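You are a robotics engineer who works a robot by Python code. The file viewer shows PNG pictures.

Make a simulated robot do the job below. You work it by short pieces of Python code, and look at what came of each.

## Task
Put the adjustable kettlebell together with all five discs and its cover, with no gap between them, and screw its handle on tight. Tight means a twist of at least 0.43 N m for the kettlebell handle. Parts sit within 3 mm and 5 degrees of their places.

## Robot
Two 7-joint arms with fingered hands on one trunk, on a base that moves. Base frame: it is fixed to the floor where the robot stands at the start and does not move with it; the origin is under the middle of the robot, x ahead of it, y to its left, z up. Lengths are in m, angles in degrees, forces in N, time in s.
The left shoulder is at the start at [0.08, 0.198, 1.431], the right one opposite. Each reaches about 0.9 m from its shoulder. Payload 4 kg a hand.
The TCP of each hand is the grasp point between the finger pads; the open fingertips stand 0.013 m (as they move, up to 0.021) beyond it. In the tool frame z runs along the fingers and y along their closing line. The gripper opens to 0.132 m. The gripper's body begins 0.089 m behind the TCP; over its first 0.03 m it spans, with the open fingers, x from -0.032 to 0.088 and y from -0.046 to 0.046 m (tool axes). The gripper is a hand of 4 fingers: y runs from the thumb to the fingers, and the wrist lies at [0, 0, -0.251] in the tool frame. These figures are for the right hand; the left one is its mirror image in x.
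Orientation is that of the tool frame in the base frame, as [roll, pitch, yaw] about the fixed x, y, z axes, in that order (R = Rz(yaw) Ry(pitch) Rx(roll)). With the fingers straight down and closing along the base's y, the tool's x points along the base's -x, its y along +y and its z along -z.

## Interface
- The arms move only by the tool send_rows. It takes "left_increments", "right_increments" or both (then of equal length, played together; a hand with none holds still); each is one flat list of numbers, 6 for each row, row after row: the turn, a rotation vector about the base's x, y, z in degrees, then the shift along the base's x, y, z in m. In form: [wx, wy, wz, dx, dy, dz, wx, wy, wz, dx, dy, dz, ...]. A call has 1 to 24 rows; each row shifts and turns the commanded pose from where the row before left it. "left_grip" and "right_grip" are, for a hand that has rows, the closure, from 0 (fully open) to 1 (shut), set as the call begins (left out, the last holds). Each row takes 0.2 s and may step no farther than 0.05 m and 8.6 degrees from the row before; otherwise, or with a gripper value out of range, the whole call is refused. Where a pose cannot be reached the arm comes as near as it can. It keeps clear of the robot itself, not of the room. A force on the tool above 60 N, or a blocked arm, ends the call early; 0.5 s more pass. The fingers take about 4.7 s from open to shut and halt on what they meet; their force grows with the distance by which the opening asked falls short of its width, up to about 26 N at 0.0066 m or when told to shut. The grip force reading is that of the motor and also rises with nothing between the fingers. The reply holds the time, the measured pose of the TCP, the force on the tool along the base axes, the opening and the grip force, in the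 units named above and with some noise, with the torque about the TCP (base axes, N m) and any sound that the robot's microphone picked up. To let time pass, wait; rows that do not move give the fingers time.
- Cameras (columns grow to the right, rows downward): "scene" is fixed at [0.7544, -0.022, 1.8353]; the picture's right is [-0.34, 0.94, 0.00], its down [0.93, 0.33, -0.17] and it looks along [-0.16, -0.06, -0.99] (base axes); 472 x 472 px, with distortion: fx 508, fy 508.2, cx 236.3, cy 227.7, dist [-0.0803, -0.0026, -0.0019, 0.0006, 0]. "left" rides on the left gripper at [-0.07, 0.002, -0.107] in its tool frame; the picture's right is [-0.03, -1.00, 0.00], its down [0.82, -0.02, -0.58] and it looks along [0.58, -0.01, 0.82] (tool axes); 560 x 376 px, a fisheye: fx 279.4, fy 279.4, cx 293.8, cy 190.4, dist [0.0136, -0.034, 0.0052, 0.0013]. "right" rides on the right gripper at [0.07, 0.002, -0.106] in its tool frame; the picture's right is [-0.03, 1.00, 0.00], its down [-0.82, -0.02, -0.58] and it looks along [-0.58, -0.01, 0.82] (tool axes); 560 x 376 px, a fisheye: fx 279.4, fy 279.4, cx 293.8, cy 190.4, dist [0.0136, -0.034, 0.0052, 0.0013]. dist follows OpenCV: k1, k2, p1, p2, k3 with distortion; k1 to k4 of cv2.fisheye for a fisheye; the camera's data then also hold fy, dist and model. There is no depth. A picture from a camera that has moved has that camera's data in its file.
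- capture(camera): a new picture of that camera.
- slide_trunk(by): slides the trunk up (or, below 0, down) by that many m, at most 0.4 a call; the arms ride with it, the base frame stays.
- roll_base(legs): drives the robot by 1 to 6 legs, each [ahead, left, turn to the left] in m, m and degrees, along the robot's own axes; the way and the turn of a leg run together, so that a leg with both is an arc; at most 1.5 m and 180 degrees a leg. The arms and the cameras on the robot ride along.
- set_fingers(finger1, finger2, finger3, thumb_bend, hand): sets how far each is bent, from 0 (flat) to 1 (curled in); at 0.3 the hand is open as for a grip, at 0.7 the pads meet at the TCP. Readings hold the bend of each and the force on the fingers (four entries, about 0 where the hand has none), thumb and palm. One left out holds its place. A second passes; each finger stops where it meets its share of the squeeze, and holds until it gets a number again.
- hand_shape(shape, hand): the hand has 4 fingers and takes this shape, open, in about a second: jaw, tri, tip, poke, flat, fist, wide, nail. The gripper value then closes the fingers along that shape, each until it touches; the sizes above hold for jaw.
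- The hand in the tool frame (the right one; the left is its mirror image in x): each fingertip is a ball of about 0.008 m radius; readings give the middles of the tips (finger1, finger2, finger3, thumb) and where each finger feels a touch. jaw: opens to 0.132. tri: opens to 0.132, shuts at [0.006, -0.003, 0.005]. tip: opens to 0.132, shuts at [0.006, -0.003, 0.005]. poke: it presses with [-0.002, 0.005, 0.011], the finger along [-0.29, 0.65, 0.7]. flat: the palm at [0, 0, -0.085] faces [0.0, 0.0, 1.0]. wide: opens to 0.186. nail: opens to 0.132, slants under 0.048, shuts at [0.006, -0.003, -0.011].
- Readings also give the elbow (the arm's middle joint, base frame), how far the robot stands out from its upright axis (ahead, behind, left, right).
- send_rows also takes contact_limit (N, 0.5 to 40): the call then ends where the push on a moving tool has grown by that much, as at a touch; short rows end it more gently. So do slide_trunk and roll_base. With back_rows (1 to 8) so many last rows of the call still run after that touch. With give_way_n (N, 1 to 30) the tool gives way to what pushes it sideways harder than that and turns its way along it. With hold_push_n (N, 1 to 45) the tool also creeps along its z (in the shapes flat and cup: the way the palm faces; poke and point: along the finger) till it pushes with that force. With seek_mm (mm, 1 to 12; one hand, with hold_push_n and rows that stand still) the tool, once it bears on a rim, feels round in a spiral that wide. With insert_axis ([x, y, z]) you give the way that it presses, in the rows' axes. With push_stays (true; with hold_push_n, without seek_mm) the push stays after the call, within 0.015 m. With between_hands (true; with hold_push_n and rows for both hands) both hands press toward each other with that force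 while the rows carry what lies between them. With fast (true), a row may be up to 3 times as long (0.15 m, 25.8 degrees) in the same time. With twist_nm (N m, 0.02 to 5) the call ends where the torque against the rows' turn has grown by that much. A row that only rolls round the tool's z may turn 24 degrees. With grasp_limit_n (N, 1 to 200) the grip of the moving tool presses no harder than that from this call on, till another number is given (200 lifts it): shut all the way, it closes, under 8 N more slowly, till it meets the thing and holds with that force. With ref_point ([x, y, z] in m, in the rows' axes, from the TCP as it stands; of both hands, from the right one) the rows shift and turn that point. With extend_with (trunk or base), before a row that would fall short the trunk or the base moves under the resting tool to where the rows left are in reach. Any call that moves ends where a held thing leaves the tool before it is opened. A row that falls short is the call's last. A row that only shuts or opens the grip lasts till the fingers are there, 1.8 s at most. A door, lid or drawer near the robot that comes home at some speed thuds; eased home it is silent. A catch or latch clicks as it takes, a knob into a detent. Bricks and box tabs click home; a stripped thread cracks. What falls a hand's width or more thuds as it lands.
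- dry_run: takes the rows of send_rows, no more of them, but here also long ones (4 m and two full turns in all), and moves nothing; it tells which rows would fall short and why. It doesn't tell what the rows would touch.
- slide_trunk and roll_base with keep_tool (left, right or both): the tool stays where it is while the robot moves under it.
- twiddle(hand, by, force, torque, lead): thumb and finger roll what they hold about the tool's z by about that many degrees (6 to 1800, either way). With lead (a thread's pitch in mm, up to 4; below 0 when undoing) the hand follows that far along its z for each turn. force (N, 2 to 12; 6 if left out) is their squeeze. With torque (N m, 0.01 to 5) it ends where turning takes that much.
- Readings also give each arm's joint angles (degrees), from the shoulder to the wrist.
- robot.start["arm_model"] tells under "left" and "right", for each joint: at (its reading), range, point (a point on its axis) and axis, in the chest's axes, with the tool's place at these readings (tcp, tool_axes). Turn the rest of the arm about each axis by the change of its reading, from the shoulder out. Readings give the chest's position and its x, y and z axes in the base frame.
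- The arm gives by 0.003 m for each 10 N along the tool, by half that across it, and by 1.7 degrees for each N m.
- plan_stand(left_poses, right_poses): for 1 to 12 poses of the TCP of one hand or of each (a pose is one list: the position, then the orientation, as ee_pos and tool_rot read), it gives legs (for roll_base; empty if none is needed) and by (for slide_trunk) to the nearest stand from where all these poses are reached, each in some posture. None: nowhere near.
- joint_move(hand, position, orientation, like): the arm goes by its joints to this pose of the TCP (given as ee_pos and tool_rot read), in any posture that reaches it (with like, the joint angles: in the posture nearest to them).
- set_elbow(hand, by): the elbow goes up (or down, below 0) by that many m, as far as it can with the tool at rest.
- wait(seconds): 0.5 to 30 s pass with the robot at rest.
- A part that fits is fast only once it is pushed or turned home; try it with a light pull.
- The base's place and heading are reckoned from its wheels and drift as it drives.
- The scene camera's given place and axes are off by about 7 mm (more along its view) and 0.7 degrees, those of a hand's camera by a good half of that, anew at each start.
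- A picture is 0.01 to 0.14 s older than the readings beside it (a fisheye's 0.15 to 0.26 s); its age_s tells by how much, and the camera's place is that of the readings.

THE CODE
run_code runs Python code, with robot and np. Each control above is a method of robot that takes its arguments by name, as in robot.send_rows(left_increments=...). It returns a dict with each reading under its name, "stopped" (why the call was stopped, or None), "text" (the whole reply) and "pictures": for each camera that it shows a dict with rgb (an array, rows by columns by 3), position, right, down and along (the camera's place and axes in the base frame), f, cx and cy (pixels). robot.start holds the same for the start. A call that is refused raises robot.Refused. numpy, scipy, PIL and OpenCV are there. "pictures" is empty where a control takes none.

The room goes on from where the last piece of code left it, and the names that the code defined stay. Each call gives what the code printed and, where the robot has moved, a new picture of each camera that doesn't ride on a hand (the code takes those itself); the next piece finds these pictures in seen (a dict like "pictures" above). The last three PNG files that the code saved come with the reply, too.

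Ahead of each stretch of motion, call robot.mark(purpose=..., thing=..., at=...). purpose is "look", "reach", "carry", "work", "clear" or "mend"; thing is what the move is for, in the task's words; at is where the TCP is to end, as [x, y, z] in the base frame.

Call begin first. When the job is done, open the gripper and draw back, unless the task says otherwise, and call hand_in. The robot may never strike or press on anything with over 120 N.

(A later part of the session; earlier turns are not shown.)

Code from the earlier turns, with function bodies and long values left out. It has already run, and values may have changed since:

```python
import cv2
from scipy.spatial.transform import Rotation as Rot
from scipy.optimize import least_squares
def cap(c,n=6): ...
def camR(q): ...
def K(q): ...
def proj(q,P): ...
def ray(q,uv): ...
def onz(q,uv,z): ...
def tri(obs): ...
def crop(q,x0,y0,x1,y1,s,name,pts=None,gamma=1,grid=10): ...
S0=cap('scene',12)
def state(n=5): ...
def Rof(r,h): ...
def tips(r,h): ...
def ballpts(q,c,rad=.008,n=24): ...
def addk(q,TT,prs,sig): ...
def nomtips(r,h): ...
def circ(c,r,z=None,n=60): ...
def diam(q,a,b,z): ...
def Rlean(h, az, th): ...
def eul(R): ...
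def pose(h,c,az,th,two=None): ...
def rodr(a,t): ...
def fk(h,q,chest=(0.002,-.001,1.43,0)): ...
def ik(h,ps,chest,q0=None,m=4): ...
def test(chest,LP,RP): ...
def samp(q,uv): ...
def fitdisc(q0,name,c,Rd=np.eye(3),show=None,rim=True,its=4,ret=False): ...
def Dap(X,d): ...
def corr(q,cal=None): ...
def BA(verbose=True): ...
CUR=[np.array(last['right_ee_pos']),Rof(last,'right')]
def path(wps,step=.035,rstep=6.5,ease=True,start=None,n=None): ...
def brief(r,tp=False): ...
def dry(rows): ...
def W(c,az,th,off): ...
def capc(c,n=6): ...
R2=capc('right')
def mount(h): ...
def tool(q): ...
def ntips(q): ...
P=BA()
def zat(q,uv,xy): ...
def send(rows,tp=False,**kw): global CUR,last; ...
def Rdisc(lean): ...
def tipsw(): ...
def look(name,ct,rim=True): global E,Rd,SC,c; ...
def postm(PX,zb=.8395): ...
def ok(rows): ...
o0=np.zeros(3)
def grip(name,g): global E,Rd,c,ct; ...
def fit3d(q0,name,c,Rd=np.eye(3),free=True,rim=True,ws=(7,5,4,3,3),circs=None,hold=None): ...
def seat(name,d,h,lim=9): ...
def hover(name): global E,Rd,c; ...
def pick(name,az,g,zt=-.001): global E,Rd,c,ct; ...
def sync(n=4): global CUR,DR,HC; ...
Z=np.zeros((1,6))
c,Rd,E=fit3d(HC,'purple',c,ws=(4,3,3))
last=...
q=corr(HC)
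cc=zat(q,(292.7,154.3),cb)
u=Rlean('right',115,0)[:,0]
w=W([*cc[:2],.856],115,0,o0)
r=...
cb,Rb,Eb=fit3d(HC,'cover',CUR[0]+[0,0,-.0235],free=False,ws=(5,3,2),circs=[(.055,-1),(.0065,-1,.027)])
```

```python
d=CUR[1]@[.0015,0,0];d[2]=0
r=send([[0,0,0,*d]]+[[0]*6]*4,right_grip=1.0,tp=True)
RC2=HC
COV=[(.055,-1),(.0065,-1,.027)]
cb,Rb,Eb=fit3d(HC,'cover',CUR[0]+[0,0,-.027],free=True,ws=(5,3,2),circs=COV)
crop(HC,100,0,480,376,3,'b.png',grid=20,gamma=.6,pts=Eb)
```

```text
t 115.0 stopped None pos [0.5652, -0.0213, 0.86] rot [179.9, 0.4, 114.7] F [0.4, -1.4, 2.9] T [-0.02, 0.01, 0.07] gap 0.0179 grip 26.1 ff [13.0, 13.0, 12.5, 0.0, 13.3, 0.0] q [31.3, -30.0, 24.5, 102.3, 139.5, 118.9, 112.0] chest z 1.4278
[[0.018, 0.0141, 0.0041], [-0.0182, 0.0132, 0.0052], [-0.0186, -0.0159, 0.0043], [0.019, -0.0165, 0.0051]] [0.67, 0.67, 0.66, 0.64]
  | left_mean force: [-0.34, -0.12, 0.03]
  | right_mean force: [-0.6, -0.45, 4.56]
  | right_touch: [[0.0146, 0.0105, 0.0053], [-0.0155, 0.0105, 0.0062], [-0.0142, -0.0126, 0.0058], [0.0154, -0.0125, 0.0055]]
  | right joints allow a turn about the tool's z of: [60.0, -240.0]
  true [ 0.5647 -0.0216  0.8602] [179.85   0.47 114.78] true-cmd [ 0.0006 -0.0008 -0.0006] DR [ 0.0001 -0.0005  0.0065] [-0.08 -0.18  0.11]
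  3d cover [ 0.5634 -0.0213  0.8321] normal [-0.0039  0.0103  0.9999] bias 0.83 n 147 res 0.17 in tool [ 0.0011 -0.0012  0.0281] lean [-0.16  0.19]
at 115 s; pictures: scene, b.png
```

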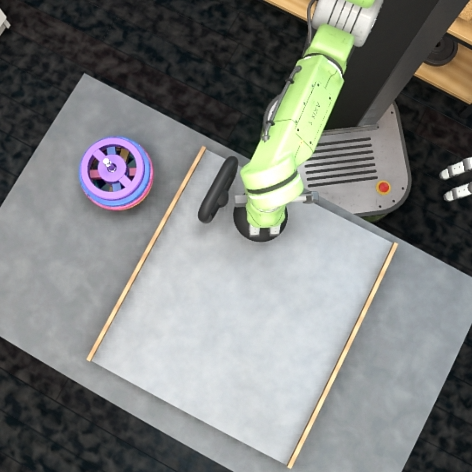

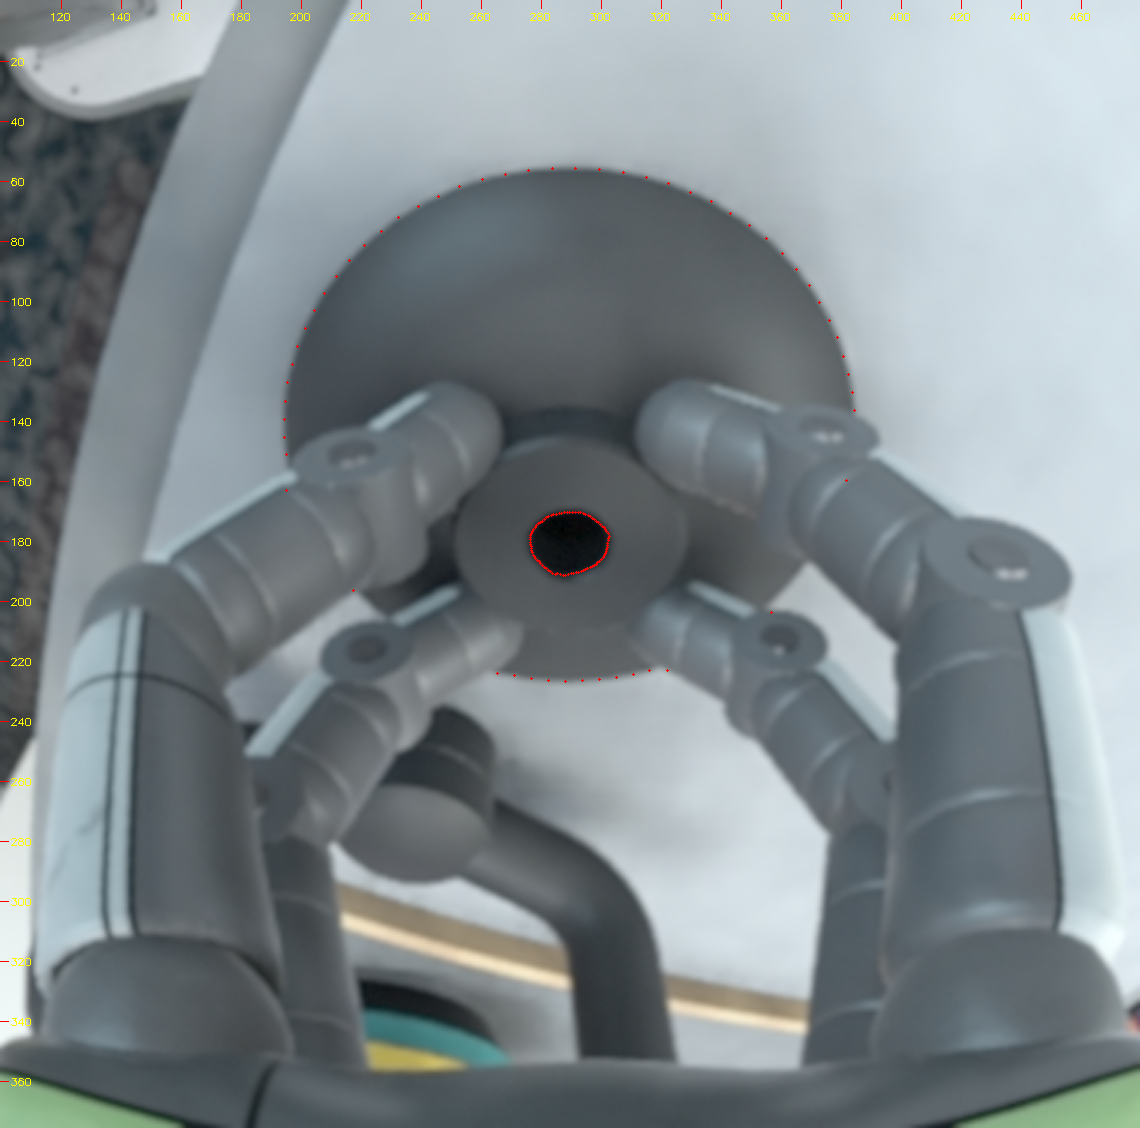

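```python
ct=(cb-CUR[0])@CUR[1]
PX=np.array([.5965,-.309])
wps=[W([cb[0],cb[1]+.002,.935],115,0,ct),W([.572,-.045,.972],116,0,ct),W([.592,-.2,.985],118,0,ct),W([*PX,.975],120,0,ct)]
rows=path(wps,step=.024)
if ok(rows):
    robot.mark(purpose='carry',thing='cover',at=[*PX,.95])
    r=send(np.r_[rows,Z,Z],tp=True);SC=capc('scene')
    cb,Rb,Eb=fit3d(HC,'cover',CUR[0]+CUR[1]@ct,free=True,ws=(4,3,2),circs=COV)
    PUR=[(.061,1,-.002),(.0688,1,-.018),(.0715,1,-.034),(.046,-1)]
    c2,_,E2=fit3d(HC,'purple',[*PX,.9208],free=False,ws=(3,3,2),circs=PUR)
    crop(HC,150,0,430,260,5,'b.png',grid=20,gamma=.7,pts=np.r_[Eb,E2])
```

```text
20 every row is in reach
t 120.7 stopped None pos [0.5981, -0.3071, 1.0037] rot [-179.8, -0.5, 120.2] F [0.1, -0.2, -9.4] T [0.0, -0.02, 0.0] gap 0.0178 grip 26.1 ff [24.4, 25.4, 25.8, 0.1, 28.8, 0.0] q [75.6, -10.8, 55.5, 67.8, 119.4, 148.5, 42.0] chest z 1.4321
[[0.0175, 0.012, 0.0046], [-0.0173, 0.012, 0.004], [-0.0179, -0.0147, 0.0043], [0.0189, -0.0153, 0.0041]] [0.67, 0.68, 0.66, 0.64]
  | left_mean force: [-0.03, -0.09, -0.13]
  | right_mean force: [0.09, 0.34, -9.76]
  | right_touch: [[0.0154, 0.0096, 0.0051], [-0.0147, 0.0098, 0.0053], [-0.0151, -0.012, 0.0056], [0.0162, -0.0124, 0.0041]]
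  | right joints allow a turn about the tool's z of: [140.0, -230.0]
  true [ 0.5983 -0.3066  1.0026] [-179.89   -0.47  120.21] true-cmd [ 0.0002  0.0028 -0.0004] DR [0.0003 0.0023 0.0061] [0.35 0.33 0.21]
  3d cover [ 0.5966 -0.306   0.9752] normal [ 0.0082 -0.0003  1.    ] bias 0.63 n 150 res 0.18 in tool [ 0.0011 -0.0011  0.0275] lean [-0.21  0.29]
  3d purple [ 0.5972 -0.3088  0.9204] normal [ 0. -0.  1.] bias 0.23 n 134 res 0.59 in tool [-0.002  -0.0018  0.0822] lean [-0.47 -0.11]
at 121 s; pictures: scene, b.png
```

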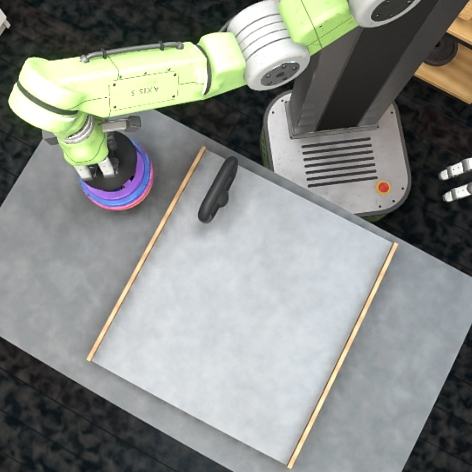

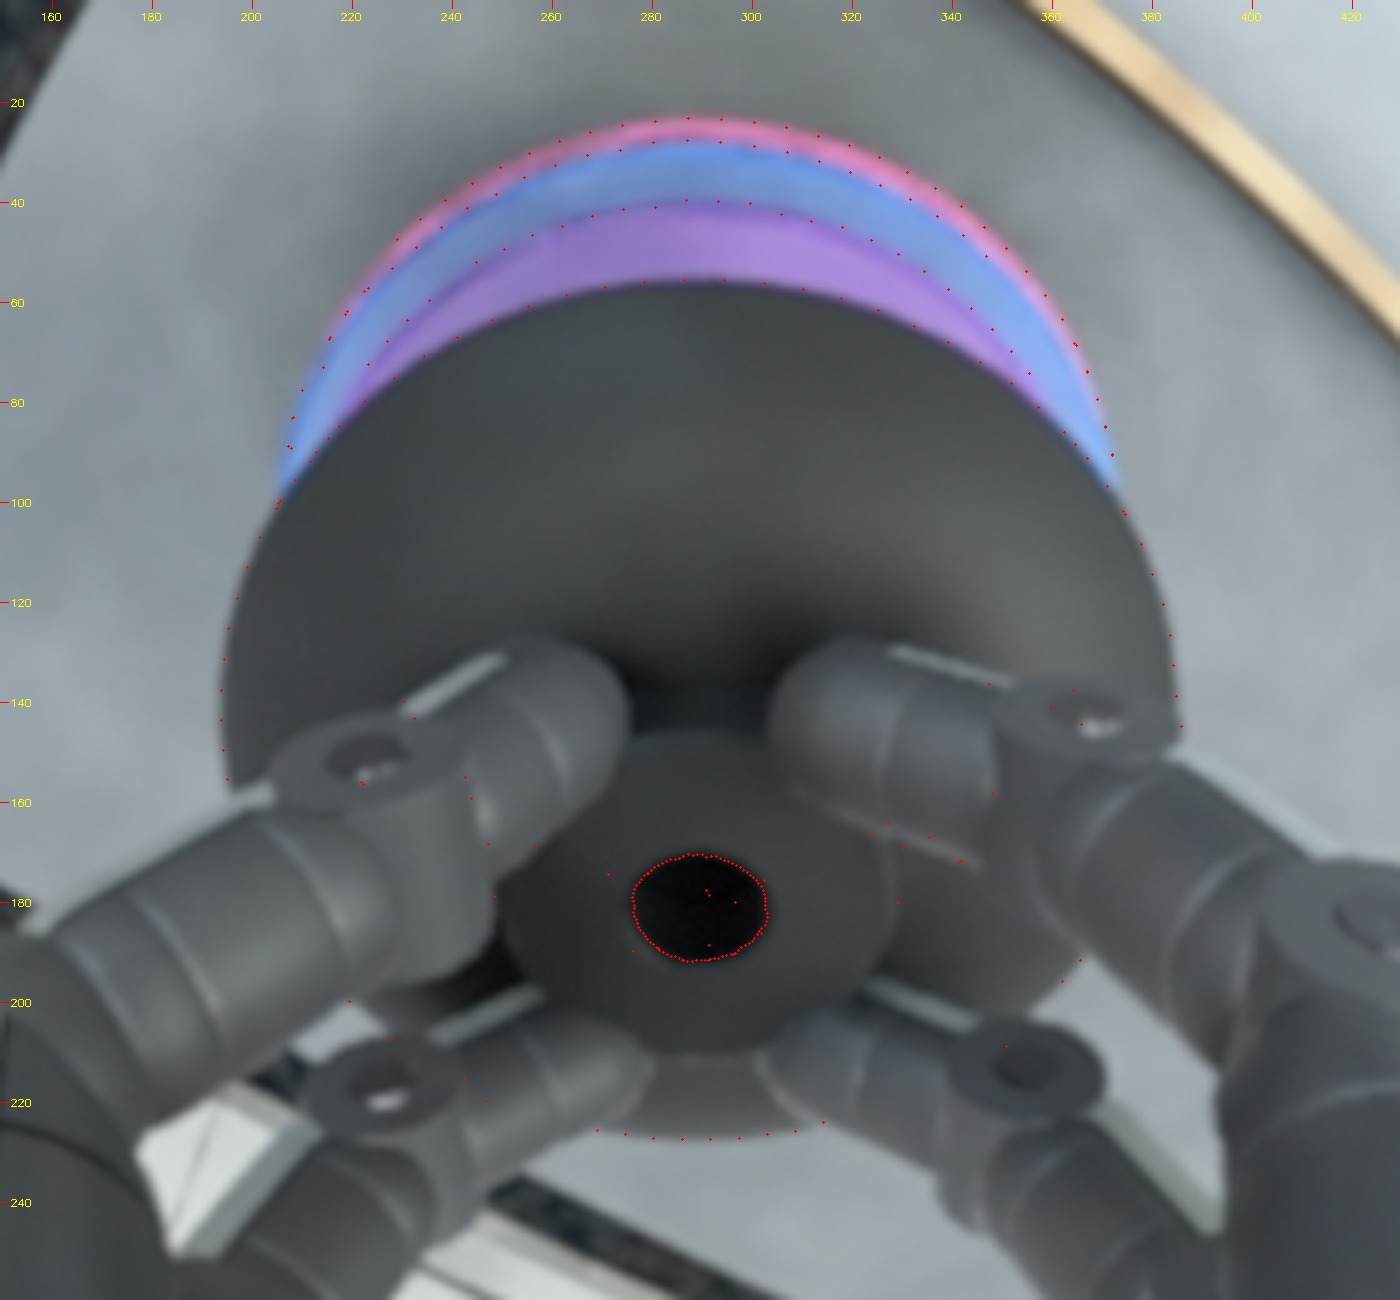

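```python
DR=np.zeros(3)
rows=[[-.15,-.3,0,.0003,-.0026,-.001],[0,0,0,0,0,-.003],[0,0,0,0,0,-.003]]+[[0,0,0,0,0,-.002]]*5+[[0,0,0,0,0,-.004]]*8+[[0,0,0,0,0,-.002]]*4
r=send(rows,contact_limit=9);SC=capc('scene')
cb,Rb,Eb=fit3d(HC,'cover',CUR[0]+CUR[1]@ct,free=True,ws=(4,3,2),circs=COV)
c2,_,E2=fit3d(HC,'purple',[*PX,.9208],free=False,ws=(3,3,2),circs=PUR[:3])
crop(HC,150,0,430,260,5,'b.png',grid=20,gamma=.7,pts=np.r_[Eb,E2])
```

```text
t 125.3 stopped stopped in row 20 (right hand): the force on the tool changed by as much as was asked; the commanded pose now lies on the row's line, as far along as the tool got pos [0.5983, -0.3109, 0.9507] rot [179.9, 0.0, 120.0] F [0.1, 0.6, -8.7] T [-0.07, -0.04, 0.02] gap 0.0178 grip 26.1 ff [25.1, 26.2, 26.4, 0.1, 28.6, 0.0] q [76.1, -7.3, 43.0, 71.3, 129.1, 136.1, 51.0] chest z 1.432
  | right_touch: [[0.0152, 0.0101, 0.0054], [-0.0152, 0.0085, 0.005], [-0.0152, -0.0123, 0.0049], [0.0155, -0.012, 0.004]]
  | right joints allow a turn about the tool's z of: [130.0, -240.0]
  | stopped in row 20 (right hand): the force on the tool changed by as much as was asked; the commanded pose now lies on the row's line, as far along as the tool got
  true [ 0.5979 -0.3117  0.9532] [179.75   0.04 119.97] true-cmd [-0.0007 -0.0025  0.0076] DR [-0.0007 -0.0025  0.0076] [-0.11 -0.27 -0.24]
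  3d cover [ 0.5967 -0.3116  0.9256] normal [0.006  0.0056 1.    ] bias 0.19 n 123 res 0.26 in tool [ 0.0007 -0.001   0.0276] lean [-0.07  0.71]
  3d purple [ 0.5968 -0.3112  0.9211] normal [ 0. -0.  1.] bias 0.41 n 162 res 0.56 in tool [ 0.001  -0.0008  0.0322] lean [0.04 0.25]
at 125 s; pictures: scene, b.png
```

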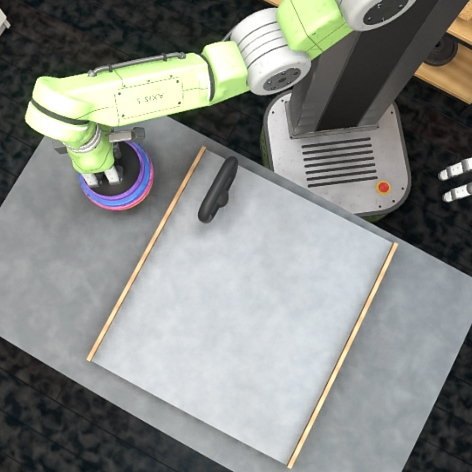

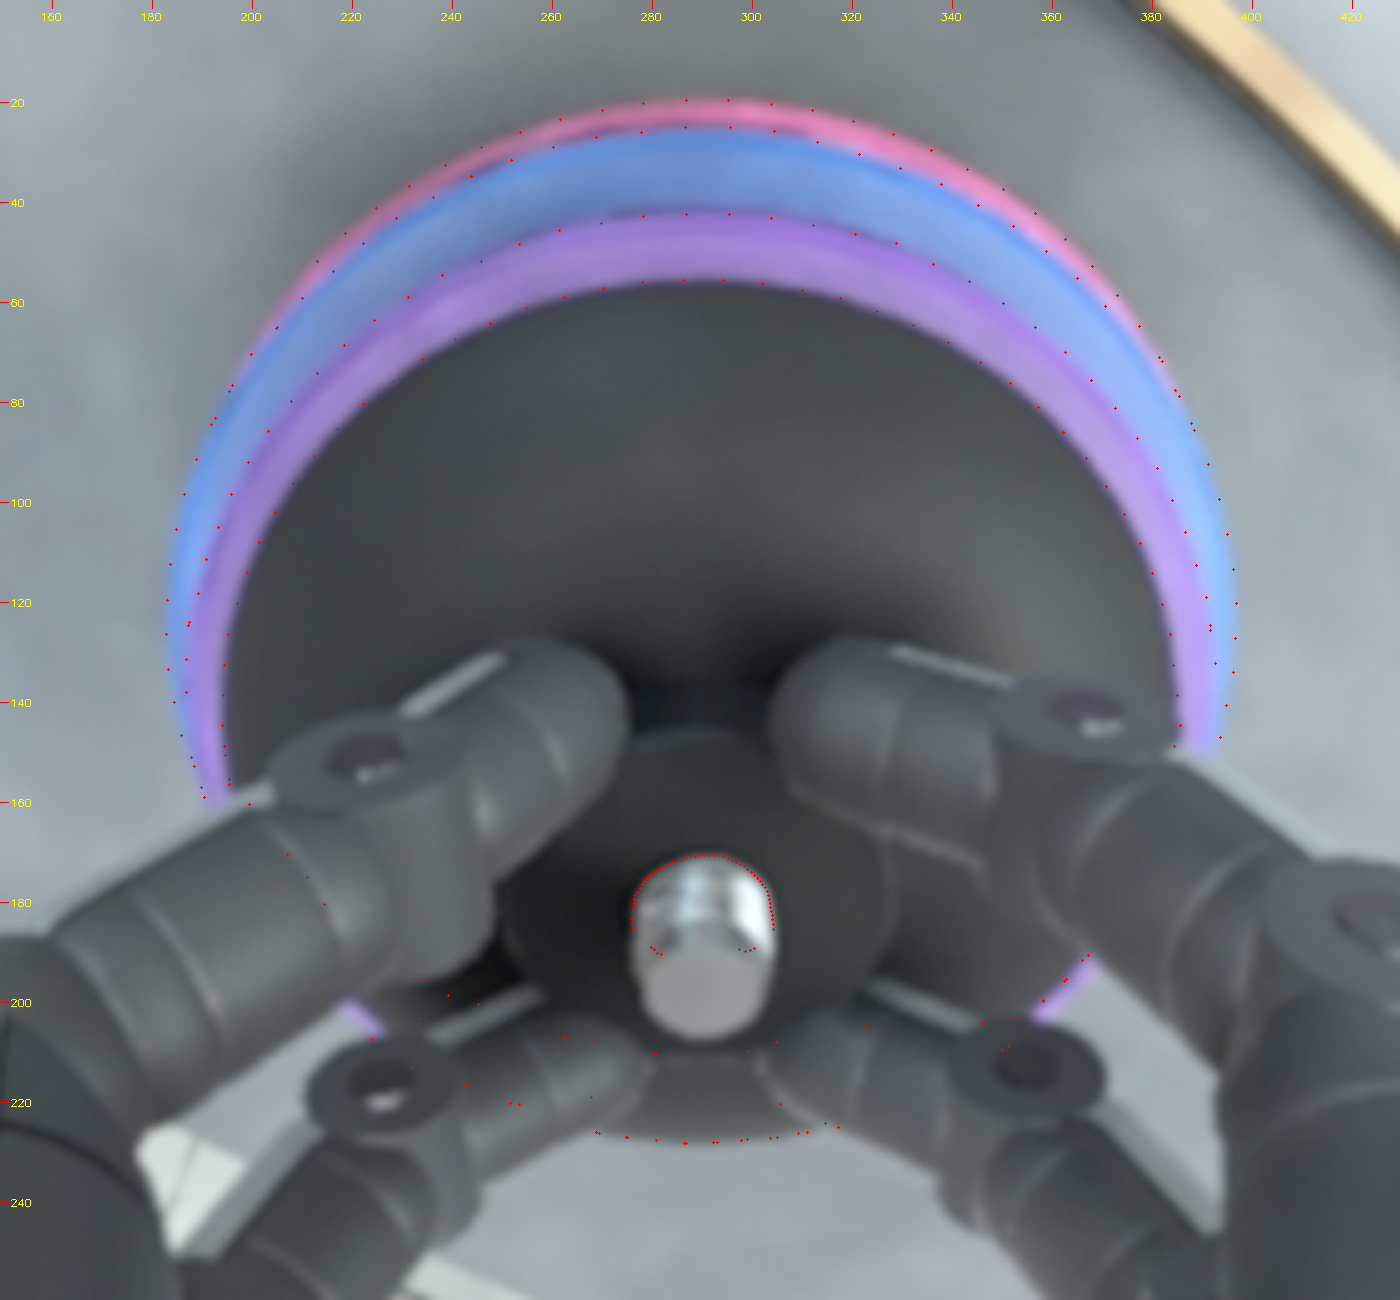

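```python
robot.mark(purpose='clear',thing='cover',at=[*CUR[0][:2],.99])
r=send(Z,right_grip=.72);RCV=HC
cb,Rb,Eb=fit3d(HC,'cover',cb,free=False,ws=(4,3,2),circs=COV[:1])
c2,_,E2=fit3d(HC,'purple',c2,free=False,ws=(3,3,2),circs=PUR[:3]);DR=np.zeros(3);PXc=c2.copy()
ptop=zat(corr(HC),(290.5,198.3),c2);print(ptop)
crop(HC,150,0,430,260,4,'a.png',grid=20,gamma=.7,pts=np.r_[Eb,E2])
HX=np.array([.5628,-.108]);HAZ=174.6
def handlem(h,az,z0=.829):
    u=np.array([np.cos(np.radians(az)),np.sin(np.radians(az)),0]);v=np.cross([0,0,1],u);b=np.r_[h[:2],z0+.104]
    return np.vstack([circ([*h[:2],z0+.0265],.018,n=24)]+[b+s*u+t*v for s in np.linspace(-.045,.045,10) for t in (-.0105,.0105)]+[b+s*u-[0,0,.02] for s in (-.066,.066)])
wps=[W([CUR[0][0],CUR[0][1]+.002,.985],122,0,o0),W([.585,-.24,1.0],140,0,o0),W([*HX,.98],HAZ,0,o0)]
rows=path(wps,step=.025)
if ok(rows) and last['right_finger_gap']>.04:
    robot.mark(purpose='reach',thing='handle',at=[*HX,.936])
    r=send(np.r_[rows,Z,Z],tp=True);RH3=HC;SC=capc('scene')
    crop(HC,0,0,560,376,3,'b.png',grid=20,gamma=.6,pts=proj(corr(HC),handlem(HX,HAZ)))
```

```text
t 127.5 stopped None pos [0.5977, -0.3117, 0.9501] rot [179.8, 0.0, 120.1] F [0.5, 0.3, 0.2] T [0.0, 0.02, -0.04] gap 0.0516 grip 0.0 ff [0.0, 0.1, 0.4, 0.0, 0.1, 0.0] q [76.1, -6.9, 42.6, 71.0, 129.3, 135.8, 51.2] chest z 1.4309
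  | left_mean force: [-0.21, -0.19, -0.15]
  | right_mean force: [-0.03, 0.27, -1.11]
  | right_touch: [-, -, [-0.0146, -0.0348, 0.0141], -]
  | right joints allow a turn about the tool's z of: [130.0, -240.0]
  true [ 0.5971 -0.3112  0.9506] [179.77   0.01 120.15] true-cmd [-0.0008  0.0005 -0.0026] DR [-0.0015 -0.002   0.005 ] [0.01 0.04 0.18]
  3d cover [ 0.596  -0.3109  0.9231] normal [-0.  0.  1.] bias 0.42 n 69 res 0.19 in tool [ 0.0008 -0.0009  0.0275] lean [0.01 0.23]
  3d purple [ 0.5963 -0.3109  0.918 ] normal [ 0. -0.  1.] bias 0.47 n 165 res 0.5 in tool [ 0.0007 -0.0007  0.0326] lean [0.01 0.23]
[ 0.5963 -0.3109  0.9627]
12 every row is in reach
t 130.9 stopped None pos [0.5656, -0.1075, 0.9804] rot [180.0, -0.1, 174.4] F [-0.5, -0.2, 0.3] T [0.0, 0.02, 0.0] gap 0.0516 grip 0.0 ff [0.1, 0.0, 0.0, 0.0, 0.1, 0.0] q [50.9, -43.8, 60.1, 94.2, 123.7, 143.1, 16.7] chest z 1.4307
[[0.0182, 0.0337, 0.0055], [-0.018, 0.036, 0.0051], [-0.0174, -0.0336, 0.0049], [0.0199, -0.0342, 0.0062]] [0.54, 0.54, 0.54, 0.54]
  | left_mean force: [-0.03, 0.28, -0.01]
  | right_mean force: [-0.17, 0.12, 0.01]
  | right joints allow a turn about the tool's z of: [170.0, 0.0]
  true [ 0.5648 -0.1077  0.9814] [179.99  -0.05 174.43] true-cmd [0.002  0.0003 0.0014] DR [0.002  0.0003 0.0014] [ 0.01  0.05 -0.17]
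at 131 s; pictures: scene, a.png, b.png
```

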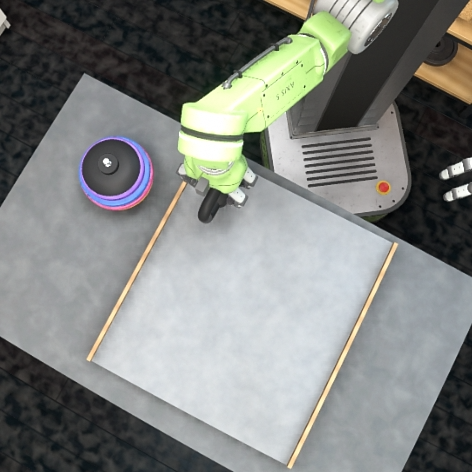

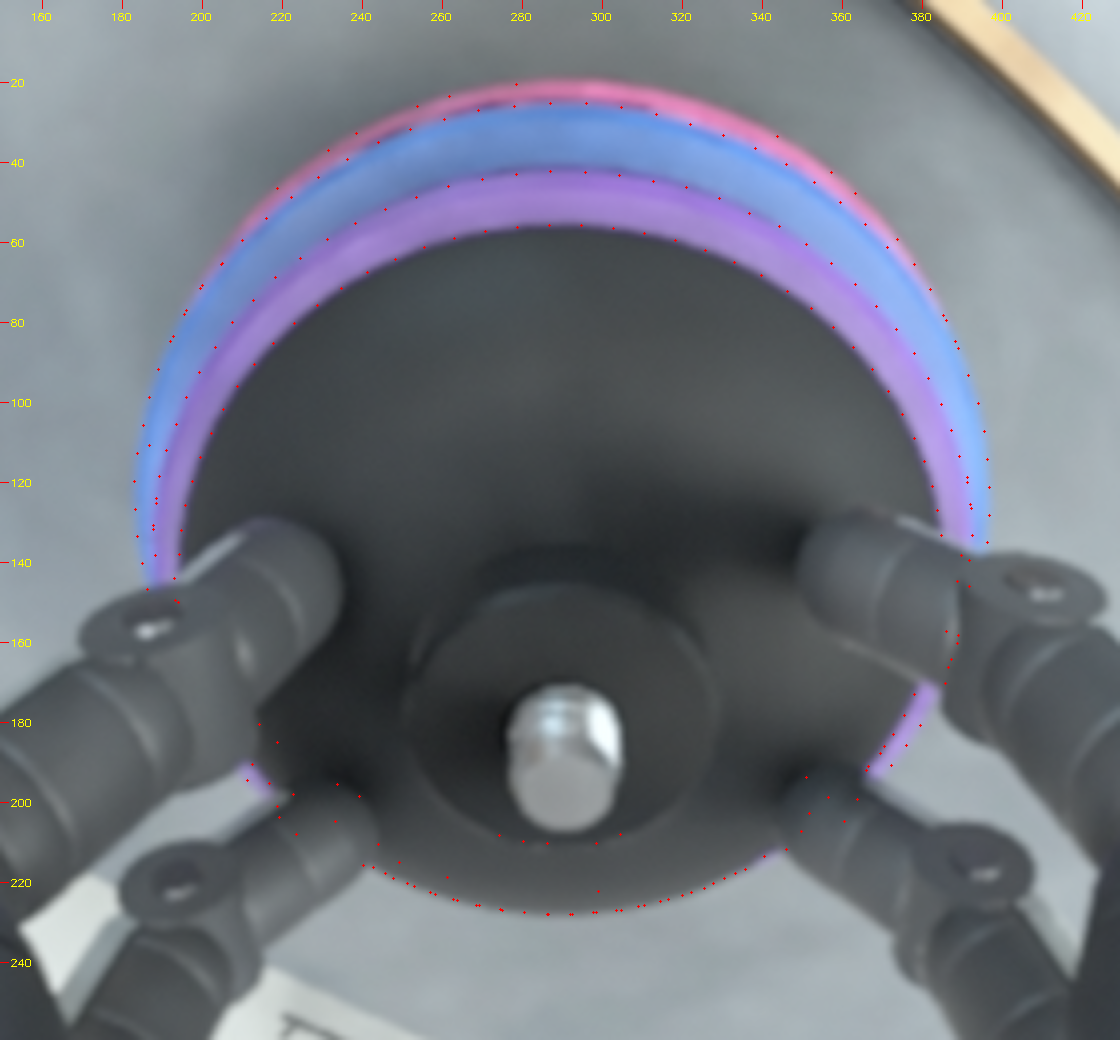

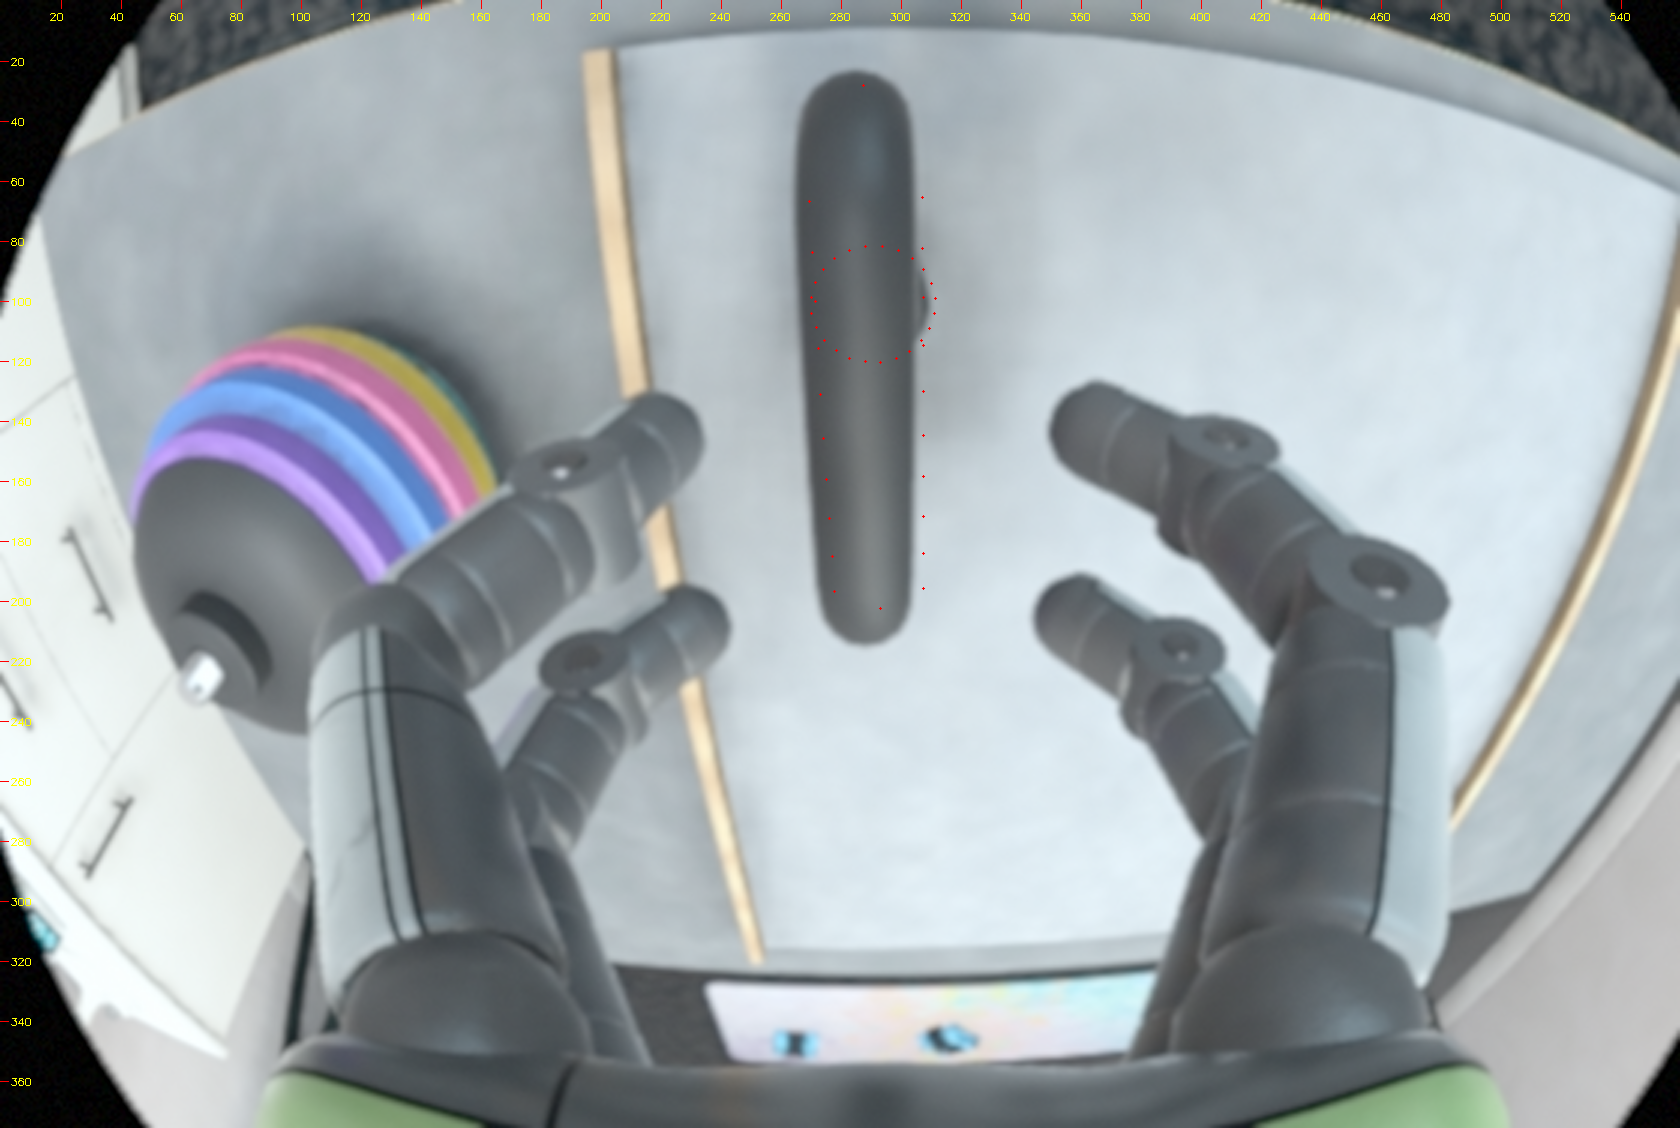

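```python
def hline(a,H,rc,zb=.06):
    # centre line of the handle's upper part in its own plane (s along the bar, z from the socket's bottom)
    t=np.linspace(0,np.pi/2,14)
    half=np.r_[np.c_[np.full(6,a),np.linspace(zb,H-rc,6,endpoint=False)],np.c_[a-rc+rc*np.cos(t),H-rc+rc*np.sin(t)],np.c_[np.linspace(a-rc,0,8)[1:],np.full(7,H)]]
    return np.r_[half,half[-2::-1]*[-1,1]]
def raydist(o,d,L):
    A=L[:-1];B=L[1:];out=[]
    for dd in d:
        Pm=np.eye(3)-np.outer(dd,dd);a=(A-o)@Pm;e=(B-A)@Pm;t=np.clip(-(a*e).sum(1)/((e*e).sum(1)+1e-15),0,1);out.append(np.linalg.norm(a+t[:,None]*e,axis=1).min())
    return np.array(out)
def hw(h,az,sh,tilt=0):
    u=np.array([np.cos(np.radians(az)),np.sin(np.radians(az)),0]);l=hline(*sh[:3]);return np.array(h)+np.outer(l[:,0],u)+np.outer(l[:,1],[0,0,1])
def outline(q,box,thr):
    x0,y0,x1,y1=box;g=cv2.resize(q['rgbf'].mean(2)[y0:y1,x0:x1].astype(np.float32),None,fx=6,fy=6,interpolation=cv2.INTER_CUBIC)
    cs,_=cv2.findContours((g<thr).astype(np.uint8),cv2.RETR_LIST,cv2.CHAIN_APPROX_NONE);p=np.vstack([k[:,0] for k in cs if len(k)>60])[::10]
    p=p[(p[:,0]>1)&(p[:,1]>1)&(p[:,0]<g.shape[1]-2)&(p[:,1]<g.shape[0]-2)];return (p+.5)/6-.5+[x0,y0]
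for q,a,b in [(R2,(40,248),(40,265)),(RH3,(275,150),(255,150)),(S0,(212,188),(200,180))]: print(q['rgbf'][a[1],a[0]].mean(),q['rgbf'][b[1],b[0]].mean())
O2=outline(R2,(0,213,82,265),115);O3=outline(RH3,(255,15,320,225),92);O3=O3[~((O3[:,0]>300)&(O3[:,1]>80)&(O3[:,1]<120))]
OS=outline(S0,(193,150,232,228),110);OS=OS[(OS[:,0]<232-(OS[:,1]-160)*.48)]
obs=[(corr(R2),O2),(corr(RH3),O3),(corr(S0),OS)];RS=[(q['position'],ray(q,o)) for q,o in obs]
def f(x):
    sh=x[:4];e=[]
    for i,(o,d) in enumerate(RS):
        h=x[5:8] if i!=1 else x[8:11];e.append(raydist(o,d,hw(h,x[4] if i!=1 else x[11],sh))-sh[3]-(0 if i==1 else x[12]))
    e.append([x[7]-.829,(x[10]-.8305)*2,(x[4]-x[11])*.001,x[6]+.107]);return np.concatenate(e)
s=least_squares(f,[.0555,.104,.018,.0105,174.6,.5628,-.107,.829,.565,-.11,.83,174.6,0],loss='soft_l1',f_scale=.0005,x_scale=[.001]*4+[1]+[.001]*6+[1,.001])
print(s.x,np.median(abs(s.fun)));SH=s.x[:4];HH=s.x[8:11];HAZ=s.x[11]
print('in tool',(HH-CUR[0])@CUR[1])
crop(R2,0,150,110,280,6,'a.png',gamma=.6,pts=np.r_[O2,proj(corr(R2),hw(s.x[5:8],s.x[4],SH))])
crop(RH3,230,10,350,230,5,'b.png',gamma=.6,pts=np.r_[O3,proj(corr(RH3),np.r_[hw(HH,HAZ,SH),circ(HH+[0,0,.0265],.018,n=30)])])
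crop(RH3,30,95,180,250,7,'c.png',gamma=.6)
```

```text
44.5 222.1111111111111
42.833333333333336 164.41666666666666
66.27777777777777 195.9722222222222
[  0.0569   0.1041   0.021    0.0111 173.7703   0.5606  -0.1092   0.8282   0.5616  -0.1106   0.8306 173.7081  -0.0008] 0.00016106336166391878
in tool [ 0.0027 -0.0032  0.1508]
at 131 s; pictures: a.png, b.png, c.png
```

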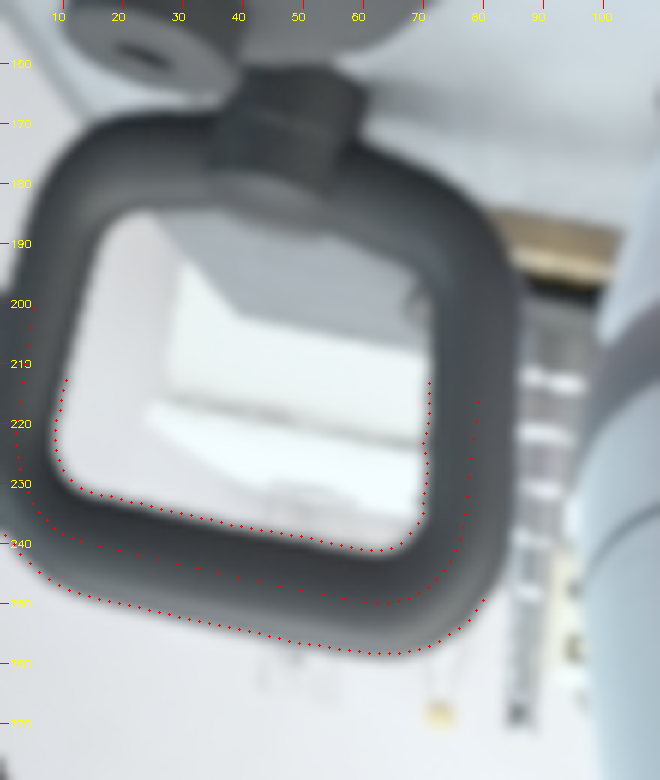

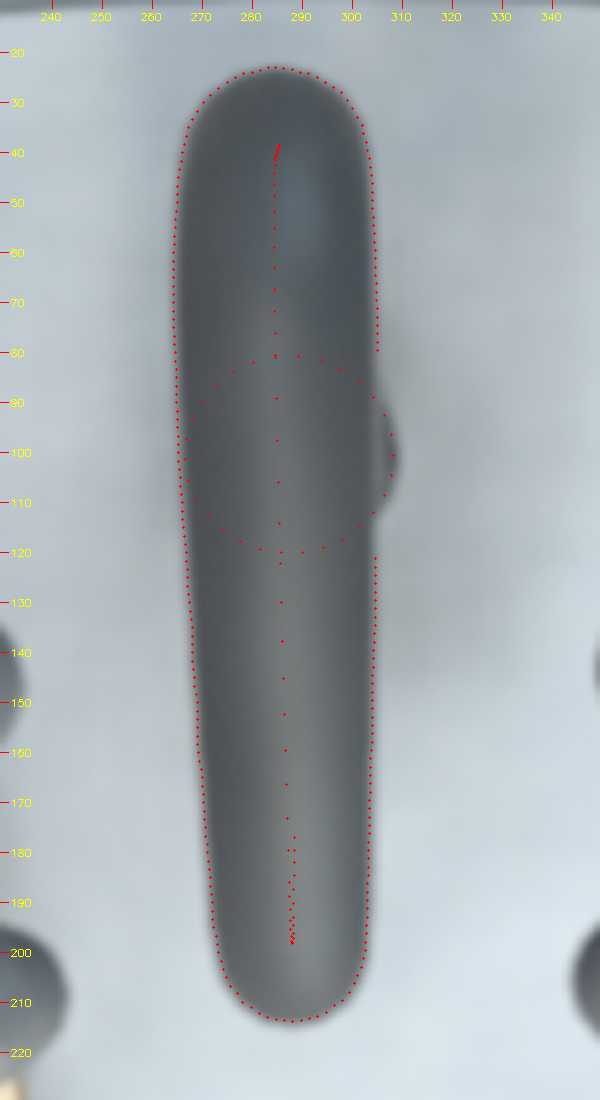

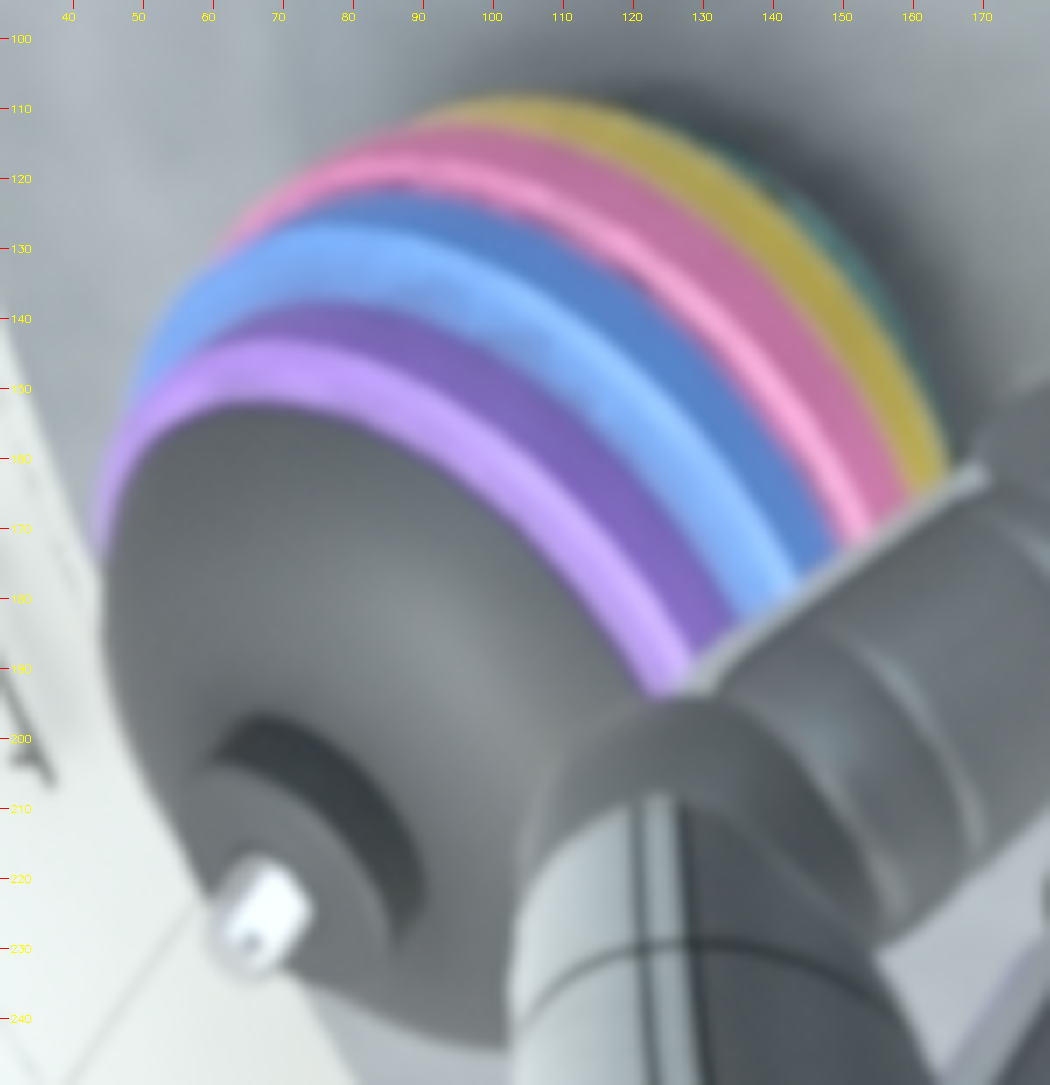

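```python
w=W(HH+[0,0,SH[1]],HAZ,0,[0,-.0005,.0025])
r=send(np.r_[path([[w[0]+[0,0,.022],w[1]],w],step=.012),Z],contact_limit=4,right_grip=.8,tp=True)
def fith(h0,show='b.png'):
    # handle pose in the tool frame from its outline; h0: bar middle in the tool frame
    q=corr(HC);t=tool(HC);o=(q['position']-t[0])@t[1];l=hline(*SH[:3],zb=.045)
    def L(x): return x[:3]+Rot.from_rotvec(x[3:6]).apply(np.c_[l[:,0],0*l[:,0],SH[1]-l[:,1]])
    x=np.r_[h0,0,0,0] if len(h0)==3 else np.array(h0)
    g=HC['rgbf'].mean(2);O=outline(HC,(245,25,335,300),(g[80:110,275:305].mean()+g[60:90,240:250].mean())/2-8);d=ray(q,O)@t[1]
    for lim in (.003,.0015,.001):
        k=abs(raydist(o,d,L(x))-SH[3])<lim
        s=least_squares(lambda x:np.r_[raydist(o,d[k],L(x))-SH[3],x[3]*.03,x[4]*.01],x,loss='soft_l1',f_scale=.0003,x_scale=[.001]*3+[.01]*3);x=s.x
    print('  handle bar',x[:3],'rot',np.degrees(x[3:]).round(2),'n',k.sum(),'res',np.median(abs(s.fun)))
    Rr=Rot.from_rotvec(x[3:6]);hub=x[:3]+Rr.apply(circ([0,0,SH[1]-.0265],.018,n=30))
    crop(HC,170,0,410,310,4,show,gamma=.55,grid=20,pts=np.r_[O[k],proj(q,t[0]+hub@t[1].T)])
    return x
x=fith([0,-.0005,.0025],'a.png');RH4=HC
if not r['stopped'] and abs(x[0])<.002 and abs(x[1])<.003 and abs(x[2]-.0025)<.003:
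    r=send(np.zeros((4,6)),right_grip=1.0,tp=True);x=fith(x);RH5=HC
```

```text
t 133.2 stopped None pos [0.56, -0.1099, 0.9359] rot [-179.9, -0.1, 173.8] F [-0.3, 0.6, 0.0] T [-0.01, 0.02, 0.0] gap 0.0366 grip 0.1 ff [0.0, 0.0, 0.0, 0.1, 0.0, 0.0] q [51.5, -39.8, 49.8, 95.1, 130.9, 133.0, 23.8] chest z 1.4307
[[0.0182, 0.0258, 0.0049], [-0.0178, 0.0253, 0.0047], [-0.0175, -0.027, 0.0048], [0.0185, -0.0259, 0.005]] [0.59, 0.59, 0.59, 0.59]
  | right joints allow a turn about the tool's z of: [160.0, -60.0]
  true [ 0.5614 -0.1105  0.9358] [-179.96   -0.1   173.99] true-cmd [-0.0002 -0.0004 -0.0015] DR [ 0.0018 -0.0002 -0.    ] [-0.03  0.1   0.28]
  handle bar [-0.0007 -0.0005  0.0021] rot [0.22 2.22 0.39] n 296 res 0.0001130292436828835
t 135.7 stopped None pos [0.5601, -0.1099, 0.9333] rot [-179.9, -0.2, 173.8] F [0.6, -0.1, -2.3] T [0.02, 0.02, -0.03] gap 0.0186 grip 26.3 ff [23.2, 22.1, 21.6, 0.0, 23.6, 0.0] q [51.5, -39.8, 49.6, 95.2, 131.0, 132.9, 24.0] chest z 1.4311
[[0.0179, 0.0146, 0.0047], [-0.0181, 0.0151, 0.0054], [-0.0178, -0.0173, 0.0039], [0.0201, -0.0158, 0.0049]] [0.66, 0.66, 0.65, 0.64]
  | left_mean force: [-0.04, 0.04, -0.05]
  | right_mean force: [0.09, -0.07, 0.01]
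  | right_touch: [[0.0176, 0.0106, 0.0032], [-0.0183, 0.0104, 0.0017], [-0.0181, -0.0123, 0.0026], [0.0186, -0.0106, 0.0031]]
  | right joints allow a turn about the tool's z of: [160.0, -50.0]
  true [ 0.5603 -0.1094  0.9338] [-179.95   -0.1   173.92] true-cmd [-0.0011  0.0012 -0.002 ] DR [ 0.0007  0.001  -0.002 ] [-0.01  0.   -0.07]
  handle bar [ 0.0004 -0.0002  0.0005] rot [0.06 0.02 0.64] n 239 res 0.00017702611939199482
at 136 s; pictures: scene, a.png, b.png
```

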